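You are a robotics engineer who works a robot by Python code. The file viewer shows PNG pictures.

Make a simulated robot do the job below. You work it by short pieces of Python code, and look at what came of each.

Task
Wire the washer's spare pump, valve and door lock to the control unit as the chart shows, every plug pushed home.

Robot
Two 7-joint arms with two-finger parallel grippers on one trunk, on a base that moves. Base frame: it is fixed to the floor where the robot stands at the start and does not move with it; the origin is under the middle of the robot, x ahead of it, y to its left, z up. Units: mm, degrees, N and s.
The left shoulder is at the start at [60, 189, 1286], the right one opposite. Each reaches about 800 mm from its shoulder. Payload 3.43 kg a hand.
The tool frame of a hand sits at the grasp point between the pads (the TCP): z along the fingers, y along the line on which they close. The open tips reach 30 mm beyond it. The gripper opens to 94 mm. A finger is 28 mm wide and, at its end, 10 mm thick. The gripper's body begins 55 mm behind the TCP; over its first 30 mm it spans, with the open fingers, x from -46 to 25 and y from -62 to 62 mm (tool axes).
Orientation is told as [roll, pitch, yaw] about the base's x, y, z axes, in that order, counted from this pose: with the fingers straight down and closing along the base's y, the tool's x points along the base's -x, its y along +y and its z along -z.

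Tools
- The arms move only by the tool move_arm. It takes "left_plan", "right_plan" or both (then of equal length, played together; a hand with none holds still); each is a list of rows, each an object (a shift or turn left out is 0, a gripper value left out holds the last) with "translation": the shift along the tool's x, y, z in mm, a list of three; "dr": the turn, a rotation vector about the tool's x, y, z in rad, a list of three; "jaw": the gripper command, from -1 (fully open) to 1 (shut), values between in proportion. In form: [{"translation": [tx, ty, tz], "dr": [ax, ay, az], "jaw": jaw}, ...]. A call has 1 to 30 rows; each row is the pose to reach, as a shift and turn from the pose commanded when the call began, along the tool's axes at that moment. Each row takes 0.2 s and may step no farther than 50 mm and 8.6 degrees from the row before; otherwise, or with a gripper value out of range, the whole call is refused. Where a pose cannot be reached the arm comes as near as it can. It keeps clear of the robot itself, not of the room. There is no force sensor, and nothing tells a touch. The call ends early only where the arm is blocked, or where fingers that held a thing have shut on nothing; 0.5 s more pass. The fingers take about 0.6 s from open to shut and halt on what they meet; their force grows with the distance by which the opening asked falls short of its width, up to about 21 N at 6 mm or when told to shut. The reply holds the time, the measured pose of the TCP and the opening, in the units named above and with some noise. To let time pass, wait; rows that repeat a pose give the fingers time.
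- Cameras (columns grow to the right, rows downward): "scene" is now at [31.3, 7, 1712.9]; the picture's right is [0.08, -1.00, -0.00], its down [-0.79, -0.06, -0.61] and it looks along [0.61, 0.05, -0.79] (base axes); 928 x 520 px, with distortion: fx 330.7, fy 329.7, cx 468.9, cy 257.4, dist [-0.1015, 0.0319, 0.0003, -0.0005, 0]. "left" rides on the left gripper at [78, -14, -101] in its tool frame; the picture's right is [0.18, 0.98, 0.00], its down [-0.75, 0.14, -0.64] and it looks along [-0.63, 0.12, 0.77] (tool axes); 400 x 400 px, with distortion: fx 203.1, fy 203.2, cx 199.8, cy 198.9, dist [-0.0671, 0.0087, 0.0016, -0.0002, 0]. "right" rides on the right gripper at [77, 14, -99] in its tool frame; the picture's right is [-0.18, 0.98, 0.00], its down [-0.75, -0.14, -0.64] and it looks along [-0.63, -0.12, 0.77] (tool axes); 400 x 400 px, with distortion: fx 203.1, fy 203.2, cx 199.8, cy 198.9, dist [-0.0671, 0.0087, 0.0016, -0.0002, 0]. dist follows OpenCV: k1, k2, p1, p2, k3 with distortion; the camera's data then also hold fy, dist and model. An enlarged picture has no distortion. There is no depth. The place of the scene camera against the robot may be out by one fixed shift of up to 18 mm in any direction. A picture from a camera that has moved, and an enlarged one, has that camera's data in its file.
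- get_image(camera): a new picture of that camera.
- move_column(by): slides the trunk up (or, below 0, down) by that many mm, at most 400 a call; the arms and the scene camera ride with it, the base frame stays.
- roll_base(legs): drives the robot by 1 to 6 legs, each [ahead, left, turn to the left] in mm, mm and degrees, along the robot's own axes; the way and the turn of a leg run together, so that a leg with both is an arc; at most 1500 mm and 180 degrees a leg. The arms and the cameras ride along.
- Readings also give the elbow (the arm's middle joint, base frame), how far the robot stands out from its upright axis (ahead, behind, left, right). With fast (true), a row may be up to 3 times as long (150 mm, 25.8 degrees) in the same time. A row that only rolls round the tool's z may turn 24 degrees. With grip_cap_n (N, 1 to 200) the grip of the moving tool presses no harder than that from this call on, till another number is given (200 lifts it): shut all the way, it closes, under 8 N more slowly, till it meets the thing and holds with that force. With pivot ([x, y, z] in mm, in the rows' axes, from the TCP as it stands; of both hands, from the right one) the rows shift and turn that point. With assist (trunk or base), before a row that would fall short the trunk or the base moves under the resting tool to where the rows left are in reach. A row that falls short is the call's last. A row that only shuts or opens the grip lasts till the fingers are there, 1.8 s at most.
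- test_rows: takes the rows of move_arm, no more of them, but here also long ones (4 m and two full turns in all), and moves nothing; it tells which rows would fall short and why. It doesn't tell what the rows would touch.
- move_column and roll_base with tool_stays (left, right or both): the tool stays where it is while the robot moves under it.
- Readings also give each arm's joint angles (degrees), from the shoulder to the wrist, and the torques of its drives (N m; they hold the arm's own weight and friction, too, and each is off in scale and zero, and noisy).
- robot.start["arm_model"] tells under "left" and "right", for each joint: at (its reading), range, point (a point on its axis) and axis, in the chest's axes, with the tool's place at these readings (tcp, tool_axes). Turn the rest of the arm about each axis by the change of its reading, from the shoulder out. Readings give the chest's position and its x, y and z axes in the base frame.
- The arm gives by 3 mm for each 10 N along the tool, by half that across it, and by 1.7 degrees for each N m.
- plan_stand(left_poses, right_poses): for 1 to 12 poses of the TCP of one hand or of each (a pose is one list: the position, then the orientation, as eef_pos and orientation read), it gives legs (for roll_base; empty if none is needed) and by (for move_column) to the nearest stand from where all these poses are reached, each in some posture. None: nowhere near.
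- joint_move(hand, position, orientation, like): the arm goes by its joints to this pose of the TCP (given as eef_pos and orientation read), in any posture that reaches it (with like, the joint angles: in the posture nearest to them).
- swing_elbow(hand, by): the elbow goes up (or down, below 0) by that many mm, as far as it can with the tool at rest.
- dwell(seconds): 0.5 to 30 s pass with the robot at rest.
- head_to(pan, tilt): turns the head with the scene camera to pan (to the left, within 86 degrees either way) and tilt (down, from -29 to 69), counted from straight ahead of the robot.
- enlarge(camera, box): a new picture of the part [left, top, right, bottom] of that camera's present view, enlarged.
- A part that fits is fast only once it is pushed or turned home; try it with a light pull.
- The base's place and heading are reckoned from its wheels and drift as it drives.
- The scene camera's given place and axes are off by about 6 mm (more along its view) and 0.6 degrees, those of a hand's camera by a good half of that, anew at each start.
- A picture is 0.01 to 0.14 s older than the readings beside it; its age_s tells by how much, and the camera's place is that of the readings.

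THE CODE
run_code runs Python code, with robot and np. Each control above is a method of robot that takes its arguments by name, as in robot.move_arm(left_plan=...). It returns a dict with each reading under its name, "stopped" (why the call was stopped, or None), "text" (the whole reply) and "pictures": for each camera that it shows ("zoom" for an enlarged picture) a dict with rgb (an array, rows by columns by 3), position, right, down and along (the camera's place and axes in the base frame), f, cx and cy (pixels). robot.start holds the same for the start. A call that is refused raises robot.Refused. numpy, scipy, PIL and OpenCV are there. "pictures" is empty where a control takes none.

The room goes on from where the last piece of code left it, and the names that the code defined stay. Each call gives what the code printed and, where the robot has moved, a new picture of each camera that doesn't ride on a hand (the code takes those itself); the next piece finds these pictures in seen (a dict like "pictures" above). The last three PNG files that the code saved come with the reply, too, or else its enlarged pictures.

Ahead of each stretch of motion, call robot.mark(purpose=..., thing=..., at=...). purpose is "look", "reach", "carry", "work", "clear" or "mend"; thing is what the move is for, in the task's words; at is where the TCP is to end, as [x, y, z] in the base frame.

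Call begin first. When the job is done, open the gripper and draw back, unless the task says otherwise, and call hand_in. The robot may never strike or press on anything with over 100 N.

Request:
begin()

```text
The code runs in /workdir/runs/start0.
time_s: 0.0
left_eef_pos: [385.8, 146.5, 1148.2]
left_orientation: [0.0, 0.1, 0.0]
left_width: 94.2
left_joint angles: [-7.2, 13.1, 17.8, 114.9, 0.1, 34.1, 7.1]
left_joint torques: [-1.21, -9.65, -5.55, -2.84, 0.06, 0.1, 0.06]
left_elbow: [206.1, 171.2, 1559.0]
right_eef_pos: [314.1, -153.6, 1111.3]
right_orientation: [0.0, 0.1, 0.0]
right_width: 94.0
right_joint angles: [-8.0, 1.4, 33.5, 123.2, 0.0, 21.9, 8.0]
right_joint torques: [-0.07, -7.64, -6.87, -3.17, 0.07, -0.05, 0.04]
right_elbow: [180.5, -170.1, 1555.3]
trunk travel left (down, up): [-858.0, 132.0]
robot x, y, heading: [3.0, -2.2, -0.0]
stands out: [434.0, 230.0, 262.0, 263.0]
chest position: [1.0, 0.5, 1285.9]
chest axes: [[1.0, 0.0, -0.0011], [0.0, 1.0, 0.0], [0.0011, 0.0, 1.0]]
head pan, tilt: [4.5, 52.0]
at 0 s; pictures: scene
```

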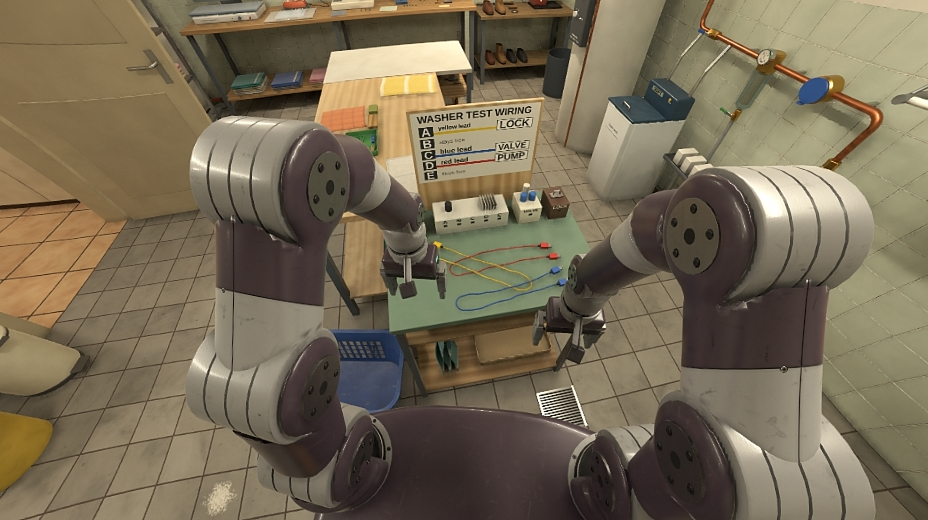

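```python
from PIL import Image
import cv2, json
def save(p,name,scale=1):
    im=Image.fromarray(p['rgb'] if isinstance(p,dict) else p)
    if scale!=1: im=im.resize((int(im.width*scale),int(im.height*scale)),Image.LANCZOS)
    im.save(name)
print(robot.start.keys())
print(robot.start['arm_model'])
r=robot.enlarge(camera='scene',box=[380,80,600,330]); z0=r['pictures']['zoom']; save(z0,'a.png'); print({k:v for k,v in z0.items() if k!='rgb'}, z0['rgb'].shape)
r=robot.enlarge(camera='scene',box=[400,90,550,190]); save(r['pictures']['zoom'],'b.png')
r=robot.enlarge(camera='scene',box=[420,170,580,250]); save(r['pictures']['zoom'],'c.png')
```

```text
dict_keys(['stopped', 'text', 'time_s', 'left_eef_pos', 'left_orientation', 'left_width', 'left_joint angles', 'left_joint torques', 'left_elbow', 'right_eef_pos', 'right_orientation', 'right_width', 'right_joint angles', 'right_joint torques', 'right_elbow', 'trunk travel left (down, up)', 'robot x, y, heading', 'stands out', 'chest position', 'chest axes', 'head pan, tilt', 'pictures', 'arm_model'])
{'left': {'at': [-7.21, 13.14, 17.78, 114.89, 0.06, 34.14, 7.14], 'range': [[-129.0, 129.0], [-18.0, 155.0], [-26.0, 95.0], [2.0, 147.0], [-164.0, 164.0], [-115.0, 55.0], [-172.0, 172.0]], 'point': [[58.7, 188.8, -99.5], [58.6, 188.9, 0.5], [94.2, 184.3, 155.1], [204.5, 170.4, 273.6], [281.3, 160.7, 221.6], [384.0, 147.7, 69.5], [384.1, 147.6, -0.5]], 'axis': [[-0.0011, 0.0, 1.0], [0.1255, 0.9921, 0.0001], [0.1255, 0.9921, 0.0001], [0.1255, 0.9921, 0.0001], [-0.5584, 0.0705, 0.8266], [0.1246, 0.9922, -0.0005], [-0.0019, 0.0007, 1.0]], 'slides': [False, False, False, False, False, False, False], 'tcp': [384.4, 147.5, -135.4], 'tool_axes': [[-1.0, 0.0003, -0.0019], [0.0003, 1.0, -0.0007], [0.0019, -0.0007, -1.0]]}, 'right': {'at':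 [-7.97, 1.42, 33.53, 123.19, -0.02, 21.87, 7.99], 'range': [[-129.0, 129.0], [-18.0, 155.0], [-26.0, 95.0], [2.0, 147.0], [-164.0, 164.0], [-115.0, 55.0], [-172.0, 172.0]], 'point': [[58.7, -188.8, -99.5], [58.6, -188.8, 0.5], [62.3, -188.3, 159.2], [180.4, -171.7, 269.6], [244.3, -162.8, 202.2], [312.3, -153.3, 31.6], [312.4, -153.3, -38.4]], 'axis': [[0.0011, 0.0, -1.0], [-0.1387, 0.9903, -0.0002], [-0.1387, 0.9903, -0.0002], [-0.1387, 0.9903, -0.0002], [0.3698, 0.0516, -0.9277], [-0.139, 0.9903, -0.0003], [0.0011, -0.0002, -1.0]], 'slides': [False, False, False, False, False, False, False], 'tcp': [312.5, -153.3, -173.4], 'tool_axes': [[-1.0, -0.0001, -0.0011], [-0.0001, 1.0, -0.0002], [0.0011, -0.0002, -1.0]]}}
{'position': array([  31.3,    7. , 1712.9]), 'right': array([ 7.890e-02, -9.969e-01, -1.000e-04]), 'down': array([-0.7867, -0.0622, -0.6143]), 'along': array([ 0.6123,  0.0485, -0.7891]), 'f': 658.7, 'cx': 419.1, 'cy': 370.2, 'age_s': 0.045} (518, 928, 3)
at 0 s; pictures: a.png, b.png, c.png
```

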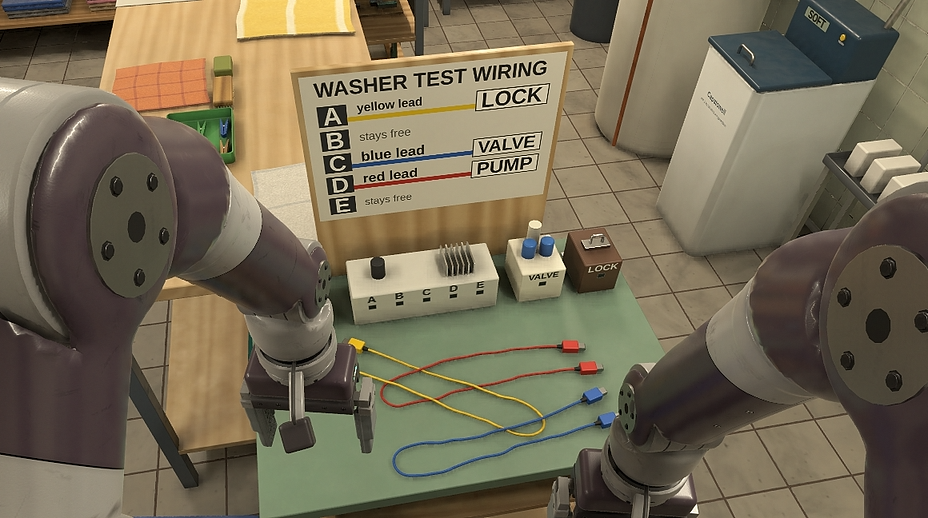

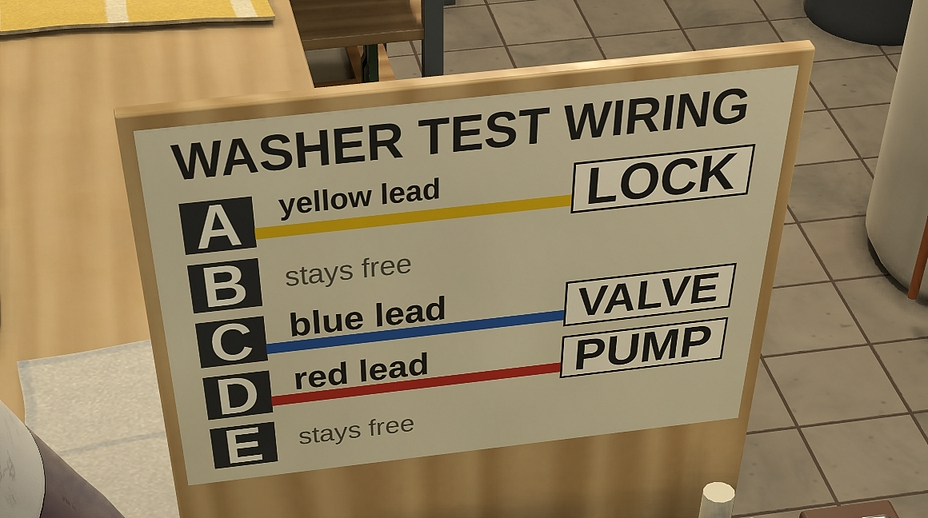

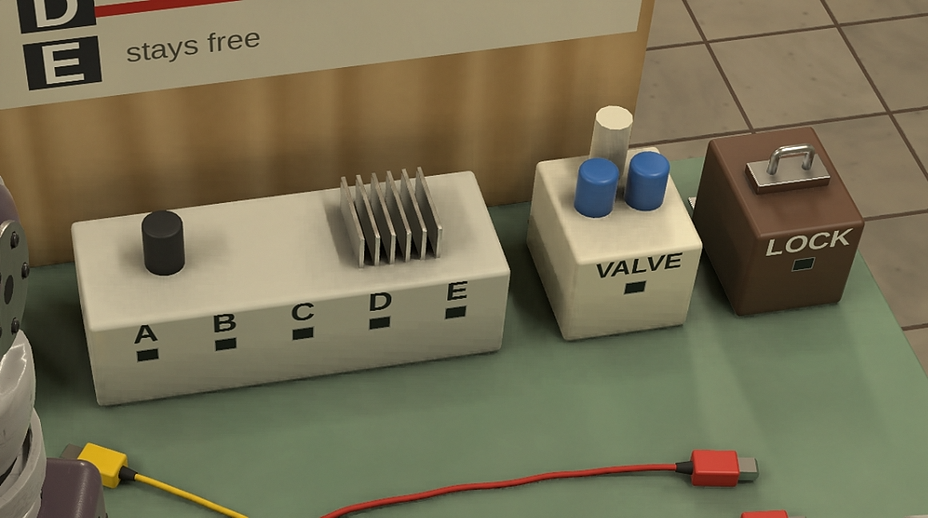

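```python
r=robot.get_image(camera='left'); pl=r['pictures']['left']; save(pl,'a.png',2); print({k:v for k,v in pl.items() if k!='rgb'})
r=robot.get_image(camera='right'); pr=r['pictures']['right']; save(pr,'b.png',2); print({k:v for k,v in pr.items() if k!='rgb'})
r=robot.enlarge(camera='scene',box=[420,225,580,315]); z1=r['pictures']['zoom']; save(z1,'c.png')
print(r['text'])
```

```text
{'position': array([ 309. ,  132.6, 1249. ]), 'right': array([-0.1828,  0.9832, -0.0012]), 'down': array([0.7541, 0.141 , 0.6414]), 'along': array([ 0.6307,  0.1164, -0.7672]), 'f': 203.1, 'cx': 199.8, 'cy': 198.9, 'fy': 203.2, 'dist': array([-0.0671,  0.0087,  0.0016, -0.0002,  0.    ]), 'model': 'radial', 'age_s': 0.056}
{'position': array([ 240.7, -139.3, 1210.6]), 'right': array([ 1.832e-01,  9.830e-01, -6.000e-04]), 'down': array([ 0.7548, -0.1403,  0.6407]), 'along': array([ 0.6298, -0.1179, -0.7678]), 'f': 203.1, 'cx': 199.8, 'cy': 198.9, 'fy': 203.2, 'dist': array([-0.0671,  0.0087,  0.0016, -0.0002,  0.    ]), 'model': 'radial', 'age_s': 0.034}
5.66 times; it has an f, cx and cy of its own
at 0 s; pictures: a.png, b.png, c.png
```

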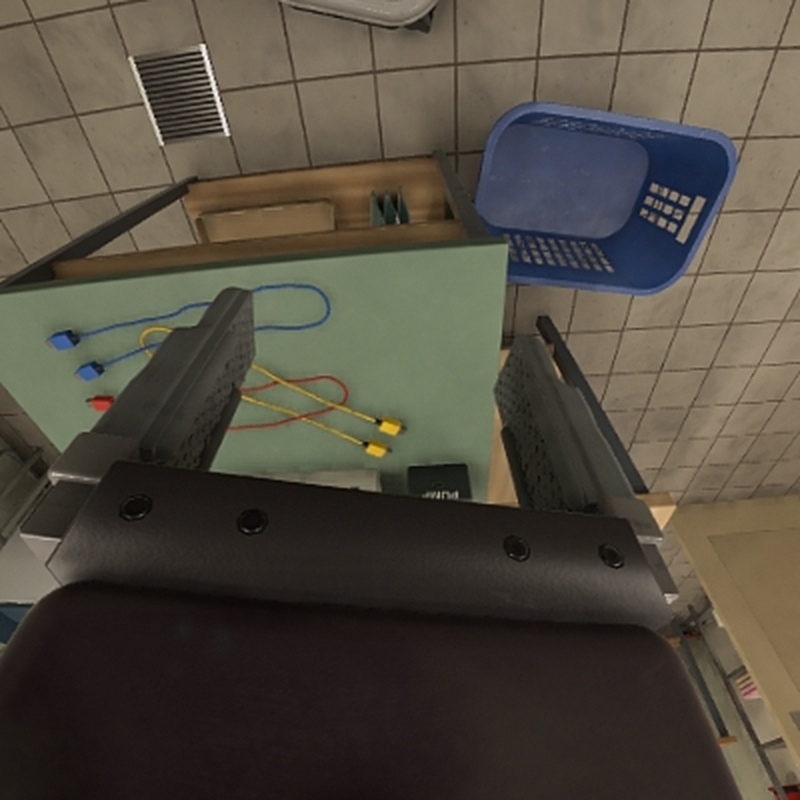

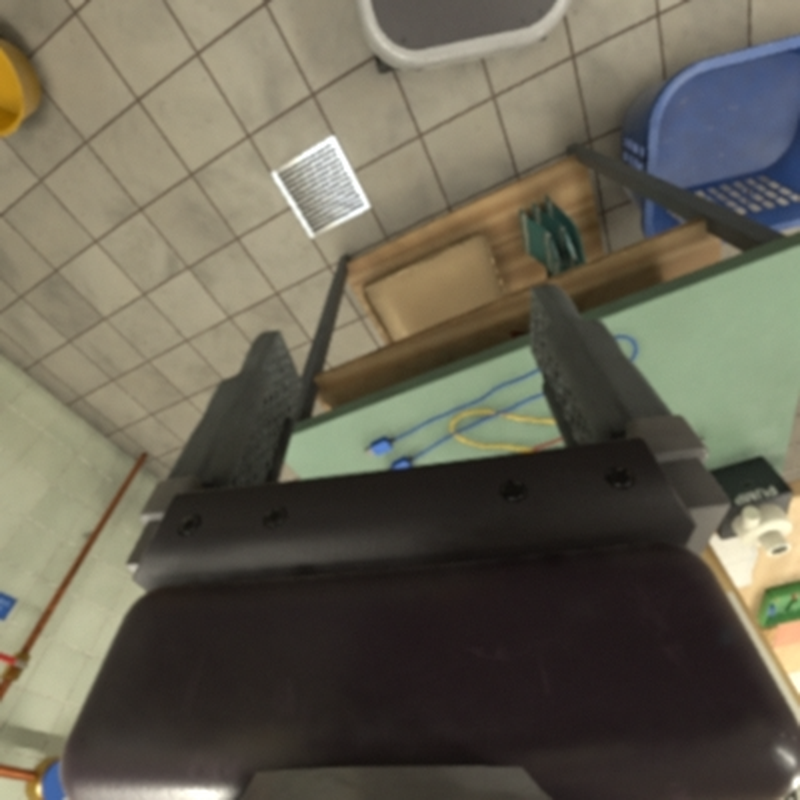

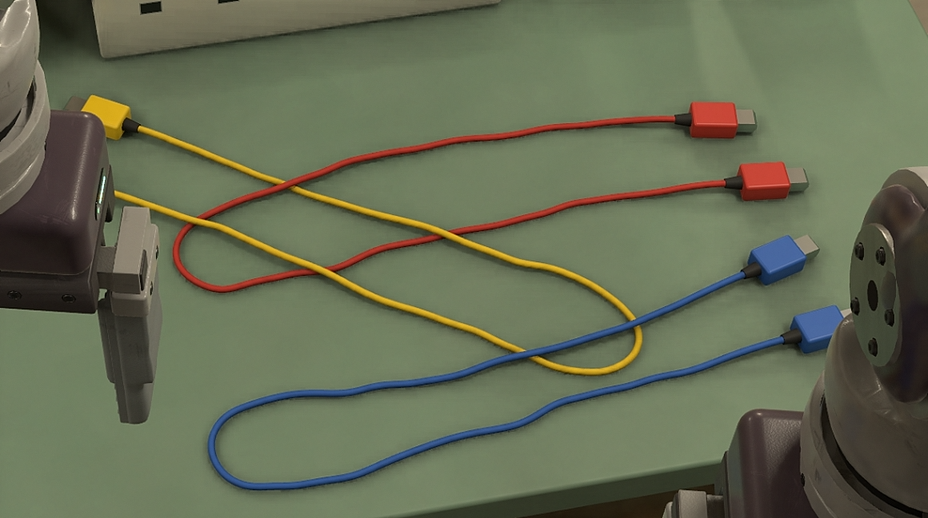

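```python
from scipy.spatial.transform import Rotation as Rot
np.set_printoptions(precision=1,suppress=True,linewidth=150)
def K(p): return np.array([[p['f'],0,p['cx']],[0,p.get('fy',p['f']),p['cy']],[0,0,1.]])
def D(p): return np.array(p['dist'],float) if p.get('dist') is not None else np.zeros(5)
def Rc(p): return np.array([p['right'],p['down'],p['along']],float).T
def ray(p,u,v):
    x=cv2.undistortPointsIter(np.array([[[u,v]]],float),K(p),D(p),None,None,(3,100,1e-9))[0,0]
    d=Rc(p)@np.array([x[0],x[1],1]); return np.array(p['position'],float),d/np.linalg.norm(d)
def onz(p,u,v,z):
    o,d=ray(p,u,v); return o+d*(z-o[2])/d[2]
def onplane(p,u,v,P0,n):
    o,d=ray(p,u,v); return o+d*((np.array(P0)-o)@n)/(d@n)
def proj(p,P):
    P=np.atleast_2d(np.array(P,float)); c=np.linalg.solve(Rc(p),(P-p['position']).T).T
    return cv2.projectPoints(c,np.zeros(3),np.zeros(3),K(p),D(p))[0][:,0]
def tri(*obs):
    A=np.zeros((3,3));b=np.zeros(3);rs=[ray(*o) for o in obs]
    for o,d in rs:
        M=np.eye(3)-np.outer(d,d);A+=M;b+=M@o
    P=np.linalg.solve(A,b)
    return P,np.array([np.linalg.norm(np.cross(P-o,d)) for o,d in rs])
def zoom(cam,box,name=None):
    p=robot.enlarge(camera=cam,box=[float(b) for b in box])['pictures']['zoom']
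    if name: save(p,name,2 if cam!='scene' else 1)
    return p
zl1=zoom('left',[10,140,100,230],'a.png')
zl2=zoom('left',[160,180,250,270],'b.png')
print(zl1['rgb'].shape, zl1['f'])
zr1=zoom('right',[320,210,400,290],'c.png')
```

```text
(400, 400, 3) 803.3
at 0 s; pictures: a.png, b.png, c.png
```

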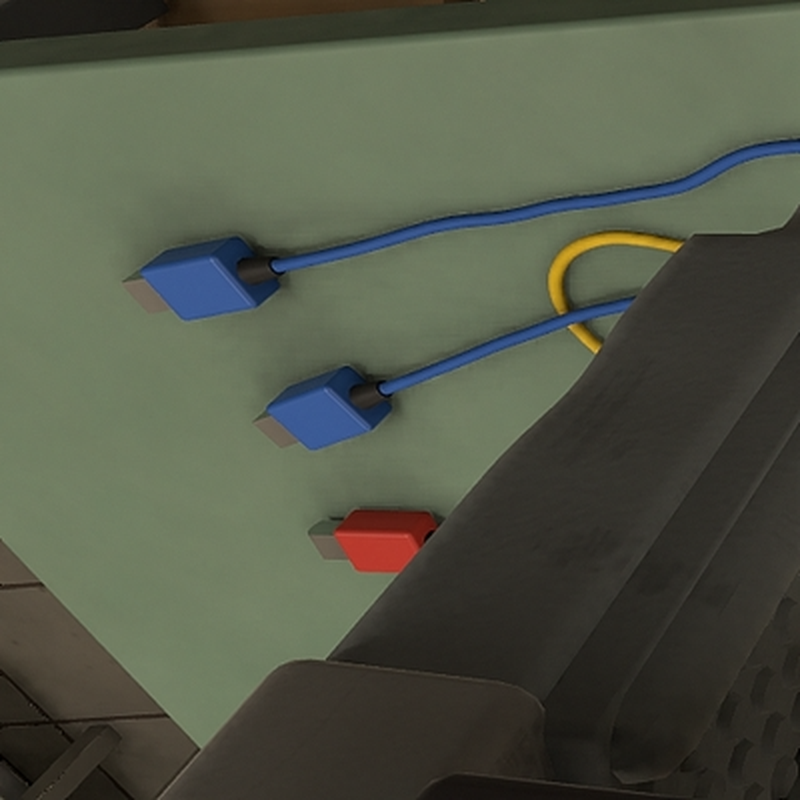

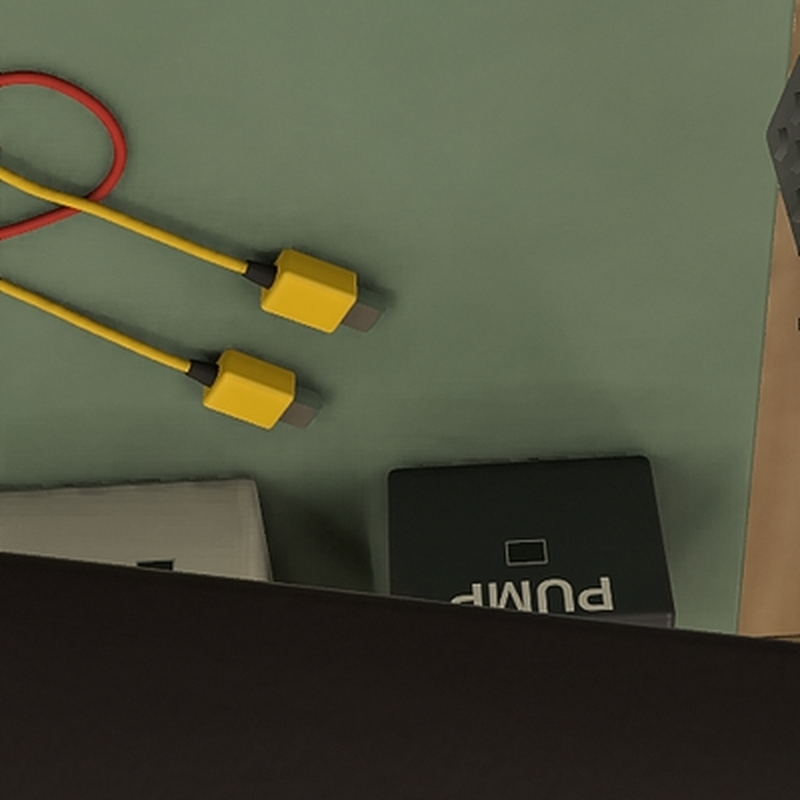

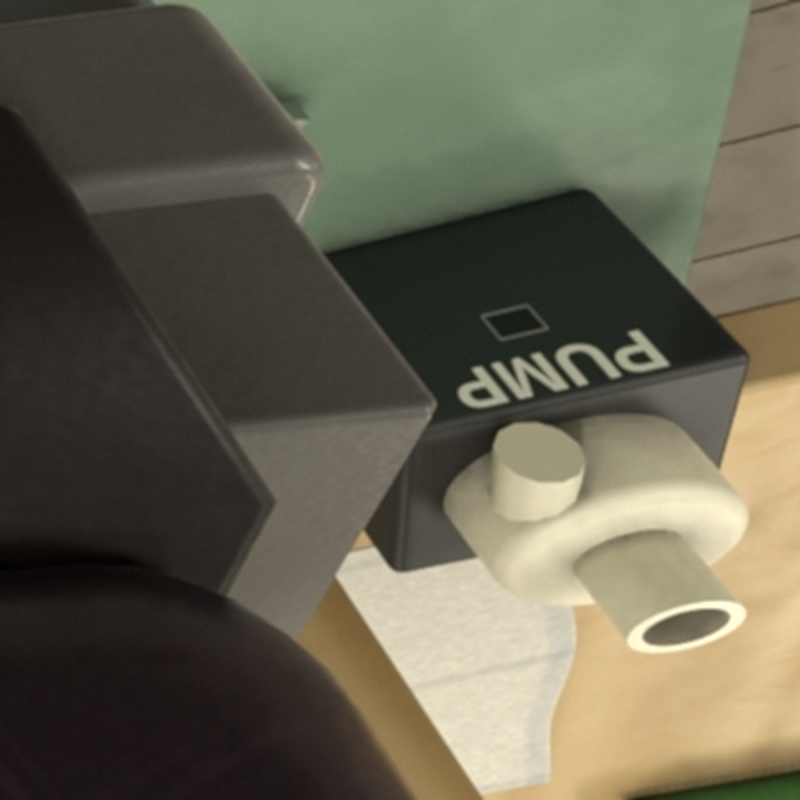

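```python
zs2=zoom('scene',[420,170,580,250])
print('blue near cable joint',tri((zl1,274/2,266/2),(z1,781,341)))
print('blue far cable joint',tri((zl1,383/2,390/2),(z1,744,274)))
print('yellow far joint',tri((zl2,190/2,367/2),(z1,138,128)))
print('pump sock',tri((zl2,527/2,551/2),(zr1,515/2,322/2)))
print('pump corner',tri((zl2,650/2,457/2),(zr1,585/2,189/2)))
print('CU corner',tri((zl2,254/2,479/2),(zs2,101,405)))
print('A',tri((zl2,156/2,572/2),(zs2,147,355)))
zr2=zoom('right',[165,195,235,250],'a.png')
```

```text
blue near cable joint (array([ 643. , -230.9,  810. ]), array([0.7, 0.7]))
blue far cable joint (array([ 690.8, -213.8,  806.9]), array([0.5, 0.5]))
yellow far joint (array([776.5, 158.9, 803.7]), array([0.9, 0.9]))
pump sock (array([797.6, 285.7, 850.7]), array([0.9, 0.9]))
pump corner (array([791.8, 335. , 804.9]), array([0.5, 0.5]))
CU corner (array([841.2, 190.5, 796.3]), array([1.7, 1.7]))
A (array([843.3, 157.4, 843.8]), array([1.2, 1.2]))
at 0 s; pictures: a.png
```

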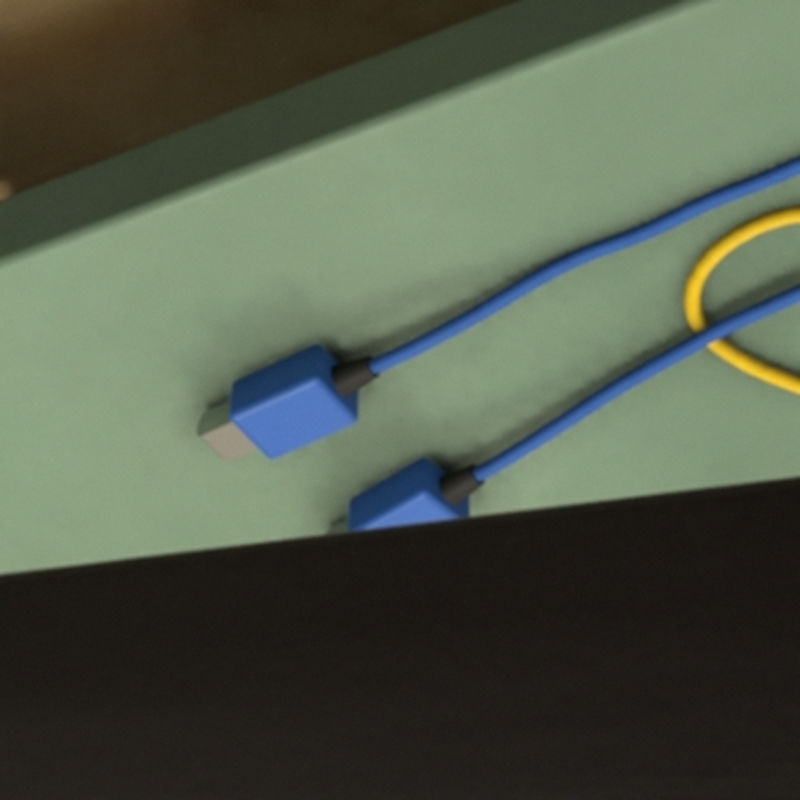

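```python
print('blue near',tri((zl1,274/2,266/2),(zr2,374/2,368/2)),tri((z1,781,341),(zr2,374/2,368/2)))
print('blue far',tri((zl1,383/2,390/2),(zr2,477/2,476/2)))
ZT=800
def ortho(p,z,x0,x1,y0,y1,s=1.0,grid=50):
    xs=np.arange(x1,x0,-1/s); ys=np.arange(y1,y0,-1/s)
    X,Y=np.meshgrid(xs,ys,indexing='ij')
    uv=proj(p,np.stack([X.ravel(),Y.ravel(),np.full(X.size,z)],1)).reshape(len(xs),len(ys),2).astype(np.float32)
    im=cv2.remap(np.ascontiguousarray(p['rgb']),uv[...,0],uv[...,1],cv2.INTER_CUBIC)
    if grid:
        ov=im.copy()
        for x in range(int(np.ceil(x0/grid)*grid),int(x1),grid):
            r=int((x1-x)*s); cv2.line(ov,(0,r),(im.shape[1],r),(255,255,255),1)
        for y in range(int(np.ceil(y0/grid)*grid),int(y1),grid):
            c=int((y1-y)*s); cv2.line(ov,(c,0),(c,im.shape[0]),(255,255,255),1)
        im=cv2.addWeighted(im,.75,ov,.25,0)
        for x in range(int(np.ceil(x0/grid)*grid),int(x1),grid): cv2.putText(im,str(x),(0,int((x1-x)*s)),0,.4,(255,255,0),1)
        for y in range(int(np.ceil(y0/grid)*grid),int(y1),grid): cv2.putText(im,str(y),(int((y1-y)*s),10),0,.4,(255,255,0),1)
    return im
save(ortho(z0,805,500,1080,-450,450,1.3),'a.png')
for n,uv in dict(CUl=(101,405),CUr=(500,350),Vl=(565,340),Vr=(686,324),Ll=(738,315),Lr=(840,302)).items(): print(n,onz(zs2,*uv,798))
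for n,uv in dict(A=(147,355),B=(225,344),C=(303,333),D=(379,322),E=(455,312),V=(635,288),L=(803,264)).items(): print(n,onz(zs2,*uv,845))
```

```text
blue near (array([ 631.4, -218.2,  824. ]), array([1.5, 1.5])) (array([ 628.6, -221.6,  827.2]), array([4.7, 4.7]))
blue far (array([ 676.1, -200.6,  822.2]), array([1.7, 1.7]))
CUl [838.8 188.5 798. ]
CUr [908.3 -69.3 798. ]
Vl [ 921.  -112.5  798. ]
Vr [ 942.3 -193.9  798. ]
Ll [ 953.5 -229.3  798. ]
Lr [ 971.4 -299.3  798. ]
A [841.5 156.1 845. ]
B [854.8 108.1 845. ]
C [868.3  59.6 845. ]
D [881.8  11.9 845. ]
E [894.6 -36.3 845. ]
V [ 925.5 -152.3  845. ]
L [ 956.6 -262.9  845. ]
at 0 s; pictures: a.png
```

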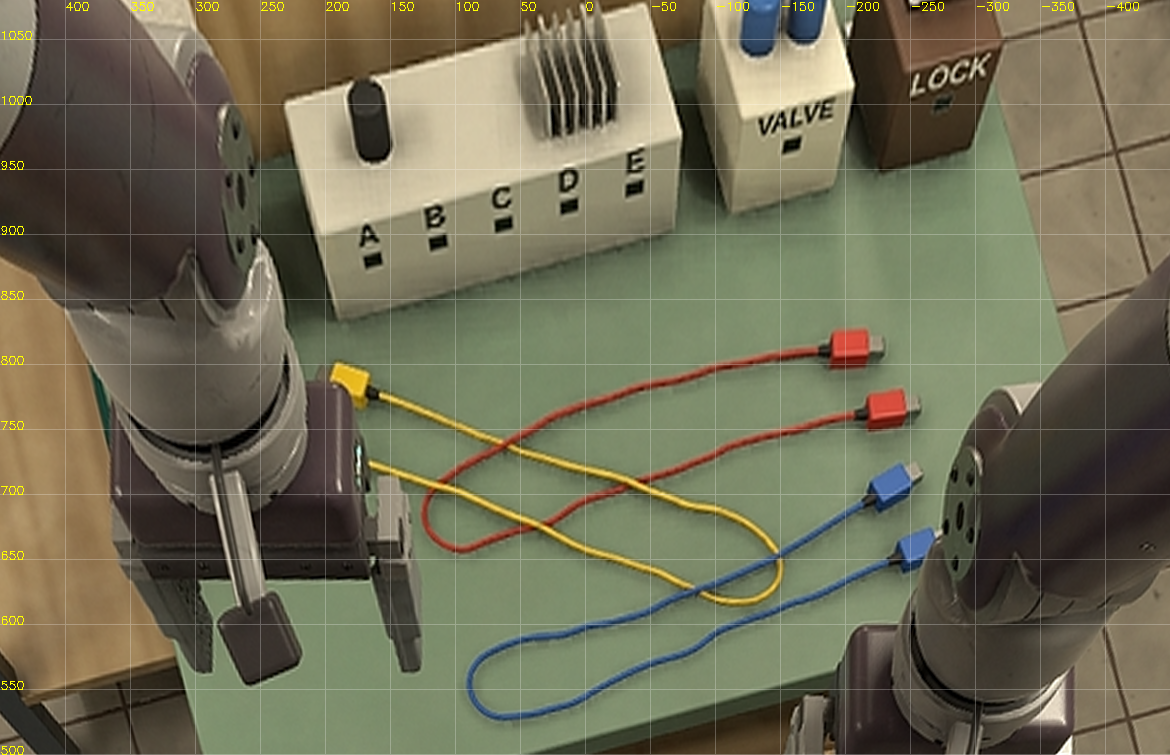

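```python
a15=np.radians(15); U=np.array([np.cos(a15),np.sin(a15),0]); V=np.array([-np.sin(a15),np.cos(a15),0]); Z=np.array([0,0,1.])
B=np.array([U,V,Z]).T
def uvz(P): return np.array(P)@B
def xyz(q): return B@np.array(q,float)
ps=robot.start['pictures']['scene']
print('edge',[uvz(onz(pl,u/2,v/2,800)) for u,v in [(506,244),(250,268),(5,294)]])
print('edge scene',[uvz(onz(z1,u,v,798)) for u,v in [(720,462),(420,510)]])
print('leg feet',uvz(onz(pl,192/2,180/2,0)),uvz(onz(pl,440/2,153/2,0)),uvz(onz(pr,345/2,257/2,0)),uvz(onz(pr,575/2,150/2,0)))
for z in (200,250,300,350): print('basket',z,[uvz(onz(pl,u/2,v/2,z)) for u,v in [(530,102),(490,125),(730,135)]], [uvz(onz(pr,u/2,v/2,z)) for u,v in [(690,65),(650,115)]])
for z in (50,150,250,300): print('base',z,[uvz(onz(pr,u/2,v/2,z)) for u,v in [(400,68),(540,35)]], [onz(pr,u/2,v/2,z) for u,v in [(400,68),(540,35)]],onz(pl,400/2,27/2,z))
zoom('scene',[440,245,510,285],'a.png')
zoom('left',[100,0,300,150],'b.png')
```

```text
edge [array([494.7, 153.1, 800. ]), array([ 499.1, -138.4,  800. ]), array([ 498.3, -462.4,  800. ])]
edge scene [array([ 497.4, -333.7,  798. ]), array([ 498.7, -163.2,  798. ])]
leg feet [ 522.6 -560.1    0. ] [518.5 142.2   0. ] [ 533.9 -542.7    0. ] [537.6 152.6   0. ]
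basket 200 [array([400.9, 323.1, 200. ]), array([439.9, 238.6, 200. ]), array([481.3, 794.3, 200. ])] [array([418.8, 346. , 200. ]), array([478.3, 258.6, 200. ])]
basket 250 [array([397.7, 310. , 250. ]), array([434.8, 229.5, 250. ]), array([474.2, 758.8, 250. ])] [array([407.8, 319.1, 250. ]), array([464.3, 236.1, 250. ])]
basket 300 [array([394.4, 296.8, 300. ]), array([429.7, 220.5, 300. ]), array([467.1, 723.2, 300. ])] [array([396.8, 292.2, 300. ]), array([450.4, 213.5, 300. ])]
basket 350 [array([391.2, 283.7, 350. ]), array([424.6, 211.4, 350. ]), array([460. , 687.6, 350. ])] [array([385.8, 265.4, 350. ]), array([436.4, 191. , 350. ])]
base 50 [array([ 185.5, -191.3,   50. ]), array([259.7, 116.5,  50. ])] [array([ 228.7, -136.7,   50. ]), array([220.7, 179.7,  50. ])] [221.3 116.   50. ]
base 150 [array([ 186.5, -191.8,  150. ]), array([254.2,  89.5, 150. ])] [array([ 229.7, -137. ,  150. ]), array([222.4, 152.2, 150. ])] [228.6 117.4 150. ]
base 250 [array([ 187.4, -192.2,  250. ]), array([248.8,  62.5, 250. ])] [array([ 230.8, -137.2,  250. ]), array([224.1, 124.8, 250. ])] [236.  118.8 250. ]
base 300 [array([ 187.9, -192.5,  300. ]), array([246.1,  49. , 300. ])] [array([ 231.3, -137.3,  300. ]), array([225., 111., 300.])] [239.6 119.4 300. ]
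at 0 s; pictures: a.png, b.png
```

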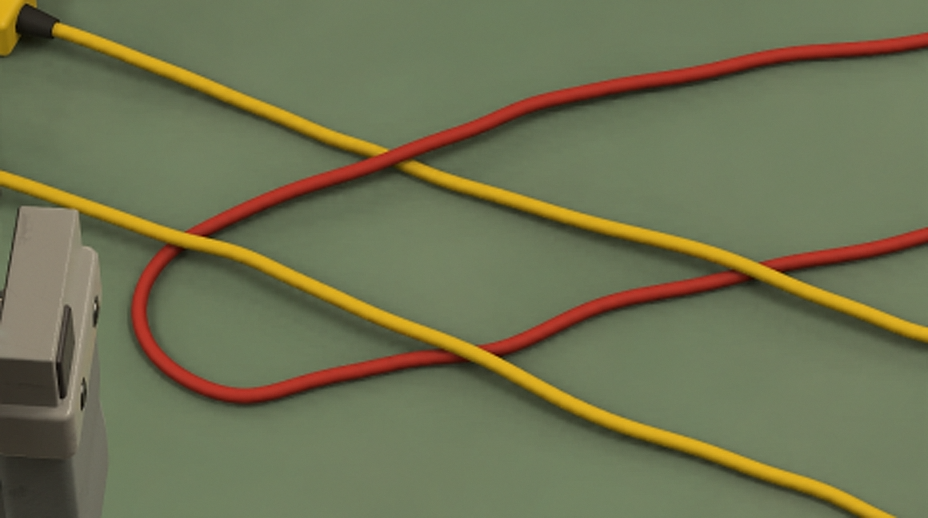

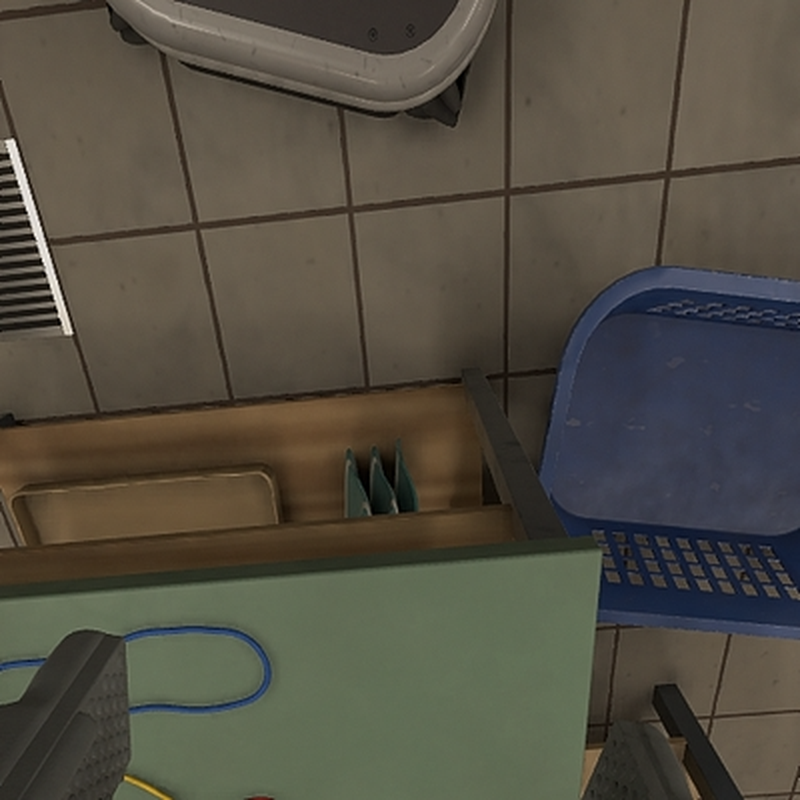

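```python
from scipy.optimize import least_squares
AM=robot.start['arm_model']
def fk(h,q):
    m=AM[h]; R=np.eye(3); t=np.zeros(3); pts=[]
    for i in range(7):
        a=np.array(m['axis'][i]);a/=np.linalg.norm(a); p=np.array(m['point'][i]); pts.append(R@p+t)
        Ri=Rot.from_rotvec(a*np.radians(q[i]-m['at'][i])).as_matrix()
        t=t+R@(p-Ri@p); R=R@Ri
    return R@np.array(m['tcp'])+t, R@np.array(m['tool_axes']).T, np.array(pts)
def ik(h,P,R,q0=None):
    m=AM[h]; lo,hi=np.array(m['range']).T; q0=np.array(m['at']) if q0 is None else np.clip(q0,lo+1.1,hi-1.1)
    def f(q):
        p,r,_=fk(h,q); return np.r_[p-P,300*Rot.from_matrix(r@R.T).as_rotvec(),0.01*(q-q0)]
    s=least_squares(f,q0,bounds=(lo+1,hi-1)); return s.x,np.linalg.norm(s.fun[:6])
def Rt(psi,th,roll=0): return Rot.from_euler('xyz',[roll,-th,psi],degrees=True).as_matrix()@np.diag([-1,1,-1.])
def Rof(o): return Rot.from_euler('xyz',o,degrees=True).as_matrix()@np.diag([-1,1,-1.])
T=[('left','Yfar',(800,-35,830),50),('left','Ynear',(755,-5,830),50),('left','A',(832,-67,870),0),('left','LOCK',(832,-502,870),0),
('right','Rfar',(732,-400,830),-103),('right','Rnear',(679,-414,830),-98),('right','Bfar',(620,-404,830),-75),('right','Bnear',(569,-410,830),-80),
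('right','PUMP',(832,69,870),0),('right','D',(832,-217,870),0),('right','C',(832,-167,870),0),('right','V',(832,-387,870),0)]
for base in [(170,-60,1120),(190,-60,1160),(170,-60,1060),(170,-420,1120)]:
    print(base)
    for h,n,P,psi in T:
        Pc=np.array(P)-base; R=Rt(psi,20); q,e=ik(h,Pc,R); w=Pc-205*R[:,2]-np.array(AM[h]['point'][1])
        print('  ',n,q,round(e,1),round(np.linalg.norm(w)))
zoom('scene',[375,245,465,305],'a.png');zoom('scene',[520,300,620,375],'b.png')
```

```text
(170, -60, 1120)
   Yfar [-22.5  87.1 -12.1  47.1 -23.7  54.   85.8] 0.9 578
   Ynear [-21.3  64.2  11.8  60.6 -29.7  40.8  93.5] 0.0 526
   A [-20.2  76.3  -1.8  45.5 -10.2  41.6  26.7] 0.0 571
   LOCK [-49.2  96.1 -12.3  19.6 -17.6  46.   55.4] 200.4 828
   Rfar [  9.1  65.   13.8  55.  -26.2  50.7 111.4] 0.0 535
   Rnear [ 11.8  49.5  29.2  65.4 -32.6  39.3 112.3] 0.0 480
   Bfar [ 13.2  52.1   5.5 107.  107.5 -18.4 -48. ] 0.0 396
   Bnear [ 15.7  47.3   9.8 114.9  87.2 -18.  -24.1] 0.0 355
   PUMP [-30.7  93.1 -12.3  25.6 -12.1  54.   35.9] 25.8 623
   D [-3.4 63.   9.6 56.9 -2.3 30.7  5.2] 0.0 537
   C [-8.7 64.5  8.6 55.  -5.6 32.3 12.9] 0.0 543
   V [ 14.5  68.1   6.4  50.6   8.4  35.9 -20.5] 0.0 554
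(190, -60, 1160)
   Yfar [-23.3  82.1   1.7  45.2 -26.   48.2  90.3] 0.0 568
   Ynear [-22.1  64.8  17.4  60.3 -33.5  36.   99.3] 0.0 517
   A [-20.9  75.1   2.   51.3 -12.7  33.5  30.4] 0.0 558
   LOCK [-50.3  99.  -12.3  19.6 -18.3  44.4  57.5] 193.7 819
   Rfar [  9.4  71.1   5.6  65.5 150.1 -43.2 -63.4] 0.0 524
   Rnear [ 12.3  63.    8.   83.6 138.2 -30.8 -57. ] 0.0 471
   Bfar [ 13.9  55.8   9.5 106.4  85.1 -17.5 -25.3] 0.0 389
   Bnear [ 16.7  48.9  19.2 110.4  67.3 -19.4  -4.1] 0.0 350
   PUMP [-31.7  98.6 -12.3  21.7 -12.6  54.   37.4] 15.1 612
   D [-3.5 63.2 13.2 60.6 -3.1 23.2  6.2] 0.0 523
   C [-9.1 64.5 12.3 58.8 -7.3 24.8 15.2] 0.0 529
   V [ 15.1  67.5  10.6  54.6  10.7  28.4 -23.7] 0.0 540
(170, -60, 1060)
   Yfar [-22.4  77.2 -12.3  56.3 -23.6  54.   85.4] 6.1 571
   Ynear [-21.3  56.8  10.2  65.  -27.4  44.7  90.4] 0.0 518
   A [-20.2  69.5  -2.2  47.8  -9.3  46.5  25.5] 0.0 568
   LOCK [-49.3  91.7 -12.3  19.6 -17.   49.8  54. ] 196.8 826
   Rfar [  9.1  59.5   7.8  62.9 -25.   54.  109.5] 0.0 527
   Rnear [ 11.8  42.2  26.1  70.9 -29.8  43.5 108.5] 0.0 472
   Bfar [ 13.2  17.3  53.6  76.6 -39.1  28.6  95.8] 0.0 385
   Bnear [ 15.7   4.4  66.5  78.5 -41.4  27.8 100.8] 0.0 343
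   PUMP [-30.7  83.6 -12.3  34.5 -12.1  54.   35.7] 27.1 621
   D [-3.4 56.2  8.9 58.9 -2.  36.2  4.8] 0.0 534
   C [-8.7 57.7  7.9 57.  -4.8 37.7 12.1] 0.0 540
   V [ 14.5  61.3   5.9  52.7   7.5  41.1 -19.3] 0.0 551
(170, -420, 1120)
   Yfar [ 15.1  73.4   3.7  52.5 -19.7  35.5  49.5] 0.0 554
   Ynear [ 19.7  63.4  11.5  63.  -22.8  26.5  49.3] 0.0 521
   A [ 17.1  72.3   0.5  50.6   9.4  37.8 -23.6] 0.0 561
   LOCK [-26.9  91.8 -12.3  28.2 -10.9  54.   31.8] 7.4 601
   Rfar [-28.6  94.8 -12.3  30.3 163.  -80.7 -43.9] 11.3 597
   Rnear [-29.9  69.7   5.   59.1 161.9 -60.1 -41.1] 0.0 540
   Bfar [-36.1  56.7  11.   81.3 151.7 -42.2 -45.9] 0.0 472
   Bnear [-39.2  51.3  13.6  91.2 150.8 -37.7 -35.4] 0.0 435
   PUMP [-51.1  96.1 -12.3  19.6 -18.2  44.   57.6] 231.9 864
   D [-36.1  95.  -12.3  21.5 -13.7  54.   41.4] 59.7 664
   C [-39.4  95.8 -12.3  19.6 -14.5  53.6  44.7] 85.8 695
   V [-22.6  79.6  -1.5  37.6 -10.4  46.3  28.6] 0.0 580
at 0 s; pictures: a.png, b.png
```

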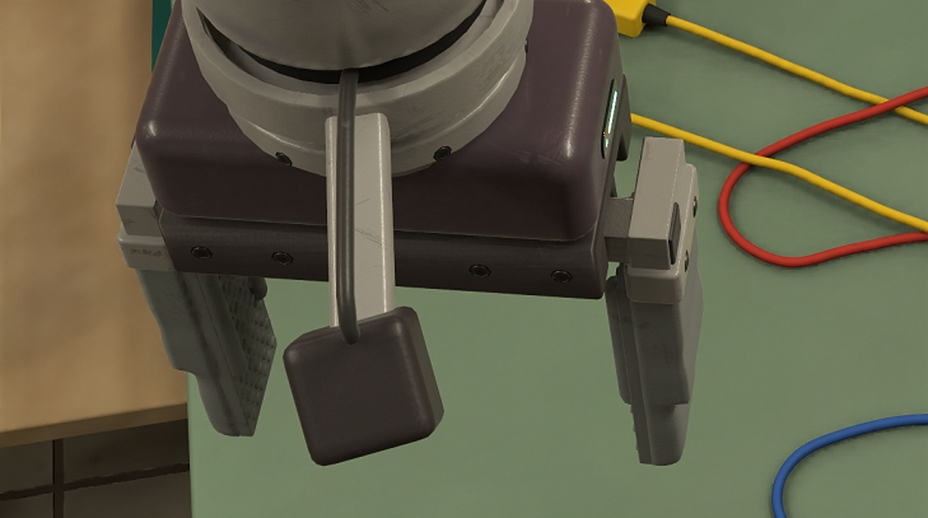

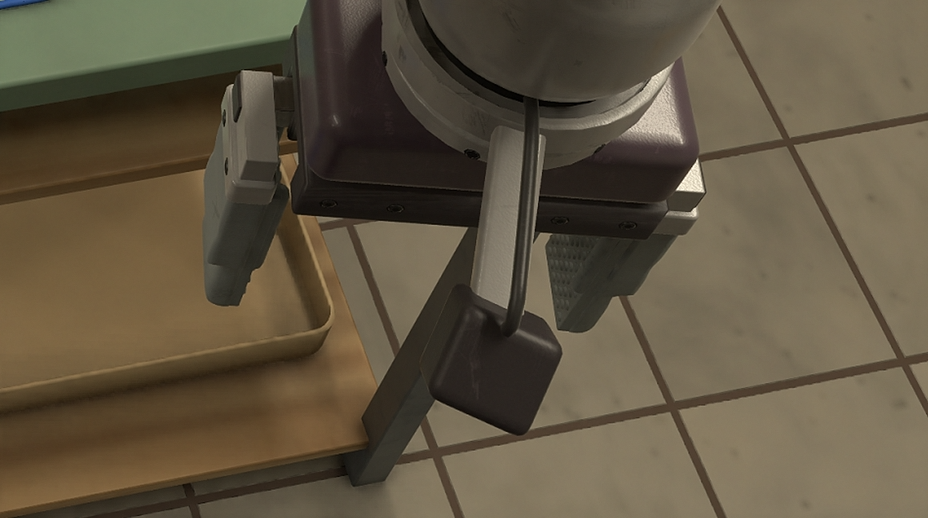

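```python
def planeview(p,O,ex,ey,xr,yr,s=8,grid=10,gain=1):
    xs=np.arange(xr[0],xr[1],1/s); ys=np.arange(yr[0],yr[1],1/s)
    X,Y=np.meshgrid(xs,ys)
    P=np.array(O)+X.reshape(-1,1)*np.array(ex)+Y.reshape(-1,1)*np.array(ey)
    uv=proj(p,P).reshape(len(ys),len(xs),2).astype(np.float32)
    im=cv2.remap(np.ascontiguousarray(p['rgb']),uv[...,0],uv[...,1],cv2.INTER_CUBIC)
    im=np.clip(im.astype(float)*gain,0,255).astype(np.uint8)
    if grid:
        ov=im.copy()
        gx=np.arange(np.ceil(xr[0]/grid)*grid,xr[1],grid); gy=np.arange(np.ceil(yr[0]/grid)*grid,yr[1],grid)
        for x in gx: c=int(round((x-xr[0])*s)); cv2.line(ov,(c,0),(c,im.shape[0]),(0,255,255),1)
        for y in gy: r=int(round((y-yr[0])*s)); cv2.line(ov,(0,r),(im.shape[1],r),(0,255,255),1)
        im=cv2.addWeighted(im,.75,ov,.25,0)
        for x in gx: cv2.putText(im,'%g'%x,(int((x-xr[0])*s),12),0,.4,(255,255,0),1)
        for y in gy: cv2.putText(im,'%g'%y,(0,int((y-yr[0])*s)),0,.4,(255,255,0),1)
    return im
S=robot.start
P=np.array(S['left_eef_pos']);R=Rof(S['left_orientation'])
f1=zoom('left',[230,150,340,260],'b.png'); f2=zoom('left',[40,135,150,245])
a=planeview(f1,P+47*R[:,1],R[:,0],R[:,2],(-35,35),(-60,45),gain=2)
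b=planeview(f2,P-47*R[:,1],R[:,0],R[:,2],(-35,35),(-60,45),gain=2)
save(np.hstack([a,b]),'a.png')
print(robot.get_image(camera='left').keys())
```

```text
dict_keys(['stopped', 'text', 'taken', 'pictures'])
at 0 s; pictures: b.png, a.png
```

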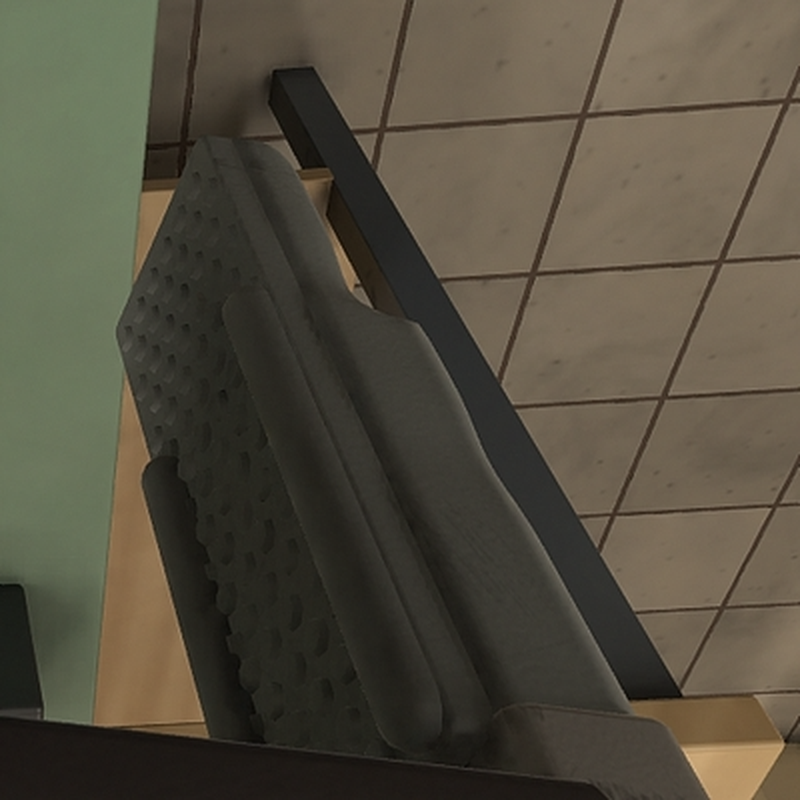

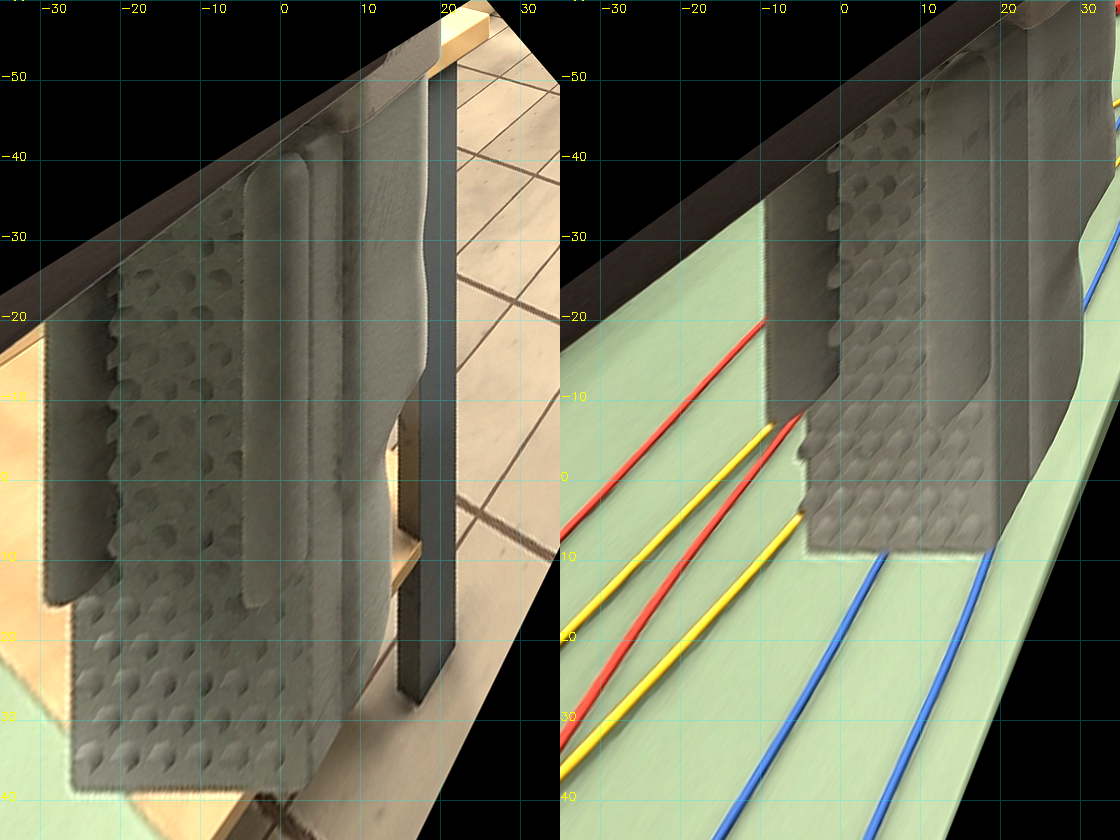

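```python
for th in (20,25):
  for base in [(215,-405,1130),(215,-405,1090)]:
    print(th,base); q=np.array([0,50,20,65,0,35,0.])
    for h,n,P,psi in T:
        h='left'
        Pc=np.array(P)-base; R=Rt(psi,th); q1,e=ik(h,Pc,R,q); w=Pc-205*R[:,2]-np.array(AM[h]['point'][1])
        print('  ',n,q1,round(e,1),round(np.linalg.norm(w)))
print('bucket',onz(pr,20,40,0),onz(pr,5,40,250))
for i in range(5):
    p=robot.get_image(camera='left')['pictures']['left']; print(p['position'].tolist(),p['along'].tolist(),p['right'].tolist())
```

```text
20 (215, -405, 1130)
   Yfar [ 14.8  54.9  30.8  52.2 -25.   27.9  55.9] 0.0 509
   Ynear [ 19.8  44.9  42.1  55.7 -27.2  22.1  54.1] 0.0 476
   A [ 17.   54.9  21.5  57.8  12.6  27.3 -27.2] 0.0 515
   LOCK [-30.3  73.2   7.8  39.1 -14.5  43.5  39.4] 0.0 570
   Rfar [ -13.7   52.    33.9   53.6   29.4   44.2 -111.2] 0.0 500
   Rnear [ -17.2   36.6   52.2   57.1   35.    36.1 -109.8] 0.0 448
   Bfar [-20.1   9.5  86.3  53.3  41.7  24.9 -92.1] 0.0 366
   Bnear [-23.8  -1.   94.   59.6  47.   22.9 -99.2] 0.0 328
   PUMP [ 30.3  73.    7.9  39.2  14.5  43.4 -39.4] 0.0 569
   D [-0.1 50.4 23.2 65.3 -0.1 21.1  0.2] 0.0 493
   C [  5.8  50.8  23.2  64.4   5.3  21.9 -10.3] 0.0 495
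   V [-19.3  56.6  20.4  55.7 -13.4  29.1  30. ] 0.0 522
20 (215, -405, 1090)
   Yfar [ 14.8  49.8  28.6  57.2 -23.2  30.   53.9] 0.0 503
   Ynear [ 19.8  40.6  37.7  62.4 -25.1  23.9  51.8] 0.0 469
   A [ 17.   50.3  20.1  60.5  11.3  30.5 -25.8] 0.0 511
   LOCK [-30.3  67.9   7.9  41.5 -13.8  46.1  38.5] 0.0 567
   Rfar [ -13.7   46.8   31.9   58.3   28.2   46.4 -109.6] 0.0 493
   Rnear [ -17.2   32.    47.6   64.1   33.4   37.9 -107.7] 0.0 440
   Bfar [-20.1   5.3  77.9  64.7  40.   25.8 -90.3] 0.0 356
   Bnear [-23.8  -7.1  88.4  68.3  42.3  25.  -94.1] 0.0 317
   PUMP [ 30.3  67.8   8.   41.6  13.8  46.  -38.5] 0.0 566
   D [-0.1 45.6 22.1 67.7 -0.1 24.8  0.2] 0.0 489
   C [ 5.8 46.  22.  66.8  4.6 25.4 -9.5] 0.0 492
   V [-19.3  51.9  19.1  58.4 -12.2  32.2  28.6] 0.0 518
25 (215, -405, 1130)
   Yfar [ 13.7  48.9  44.3  44.3 -34.7  26.1  65.5] 0.0 498
   Ynear [ 18.8  37.9  59.1  43.5 -36.3  21.7  63.1] 0.0 464
   A [ 17.6  49.7  30.   56.8  20.9  20.9 -35.7] 0.0 500
   LOCK [-31.2  67.4  14.8  42.1 -21.8  36.   46.7] 0.0 557
   Rfar [ -11.8   52.1   36.7   50.4   35.1   47.3 -116.9] 0.0 501
   Rnear [ -15.    35.5   57.3   52.3   41.4   39.4 -116.5] 0.0 447
   Bfar [ -17.8    6.2   94.    47.8   51.    27.2 -102.2] 0.0 359
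   Bnear [ -21.2   -0.8   94.    61.7   62.7   24.  -116.8] 0.0 322
   PUMP [ 31.2  67.3  14.9  42.2  21.8  35.9 -46.7] 0.0 556
   D [-0.1 47.5 26.4 68.5 -0.2 12.7  0.3] 0.0 478
   C [  6.   47.   28.4  66.   10.4  14.  -15.5] 0.0 480
   V [-19.9  51.4  28.8  55.  -21.8  22.7  38.5] 0.0 507
25 (215, -405, 1090)
   Yfar [ 13.7  43.9  40.6  51.4 -32.9  27.4  63.5] 0.0 490
   Ynear [ 18.8  33.1  53.6  52.6 -34.7  22.7  61.3] 0.0 456
   A [ 17.6  45.6  26.7  61.4  18.6  23.5 -33.1] 0.0 496
   LOCK [-31.2  62.4  14.1  45.1 -20.5  38.5  45.1] 0.0 553
   Rfar [ -11.8   46.7   34.7   55.4   34.    49.2 -115.2] 0.0 494
   Rnear [ -15.    30.5   52.9   59.8   39.9   40.9 -114.5] 0.0 439
   Bfar [-17.8  -0.2  88.6  57.3  47.8  28.7 -98.6] 0.0 348
   Bnear [ -21.2  -10.6   94.    65.9   52.7   27.1 -105.8] 0.0 310
   PUMP [ 31.2  62.2  14.2  45.2  20.6  38.4 -45.1] 0.0 552
   D [-0.1 42.6 25.1 71.1 -0.1 16.3  0.2] 0.0 473
   C [  6.   42.5  26.   69.5   8.5  17.3 -13.5] 0.0 476
   V [-19.9  47.2  25.7  59.4 -19.6  25.4  36. ] 0.0 503
bucket [   57.2 -1013.8     0. ] [  79.8 -893.9  250. ]
[309.0, 132.6, 1249.0] [0.6307, 0.1164, -0.7672] [-0.1828, 0.9832, -0.0012]
[309.0, 132.6, 1249.0] [0.6307, 0.1164, -0.7672] [-0.1828, 0.9832, -0.0012]
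[309.0, 132.6, 1249.0] [0.6307, 0.1164, -0.7672] [-0.1828, 0.9832, -0.0012]
[309.0, 132.6, 1249.0] [0.6307, 0.1164, -0.7672] [-0.1828, 0.9832, -0.0012]
[309.0, 132.6, 1249.0] [0.6307, 0.1164, -0.7672] [-0.1828, 0.9832, -0.0012]
at 0 s; pictures: none, as the robot has not moved
```

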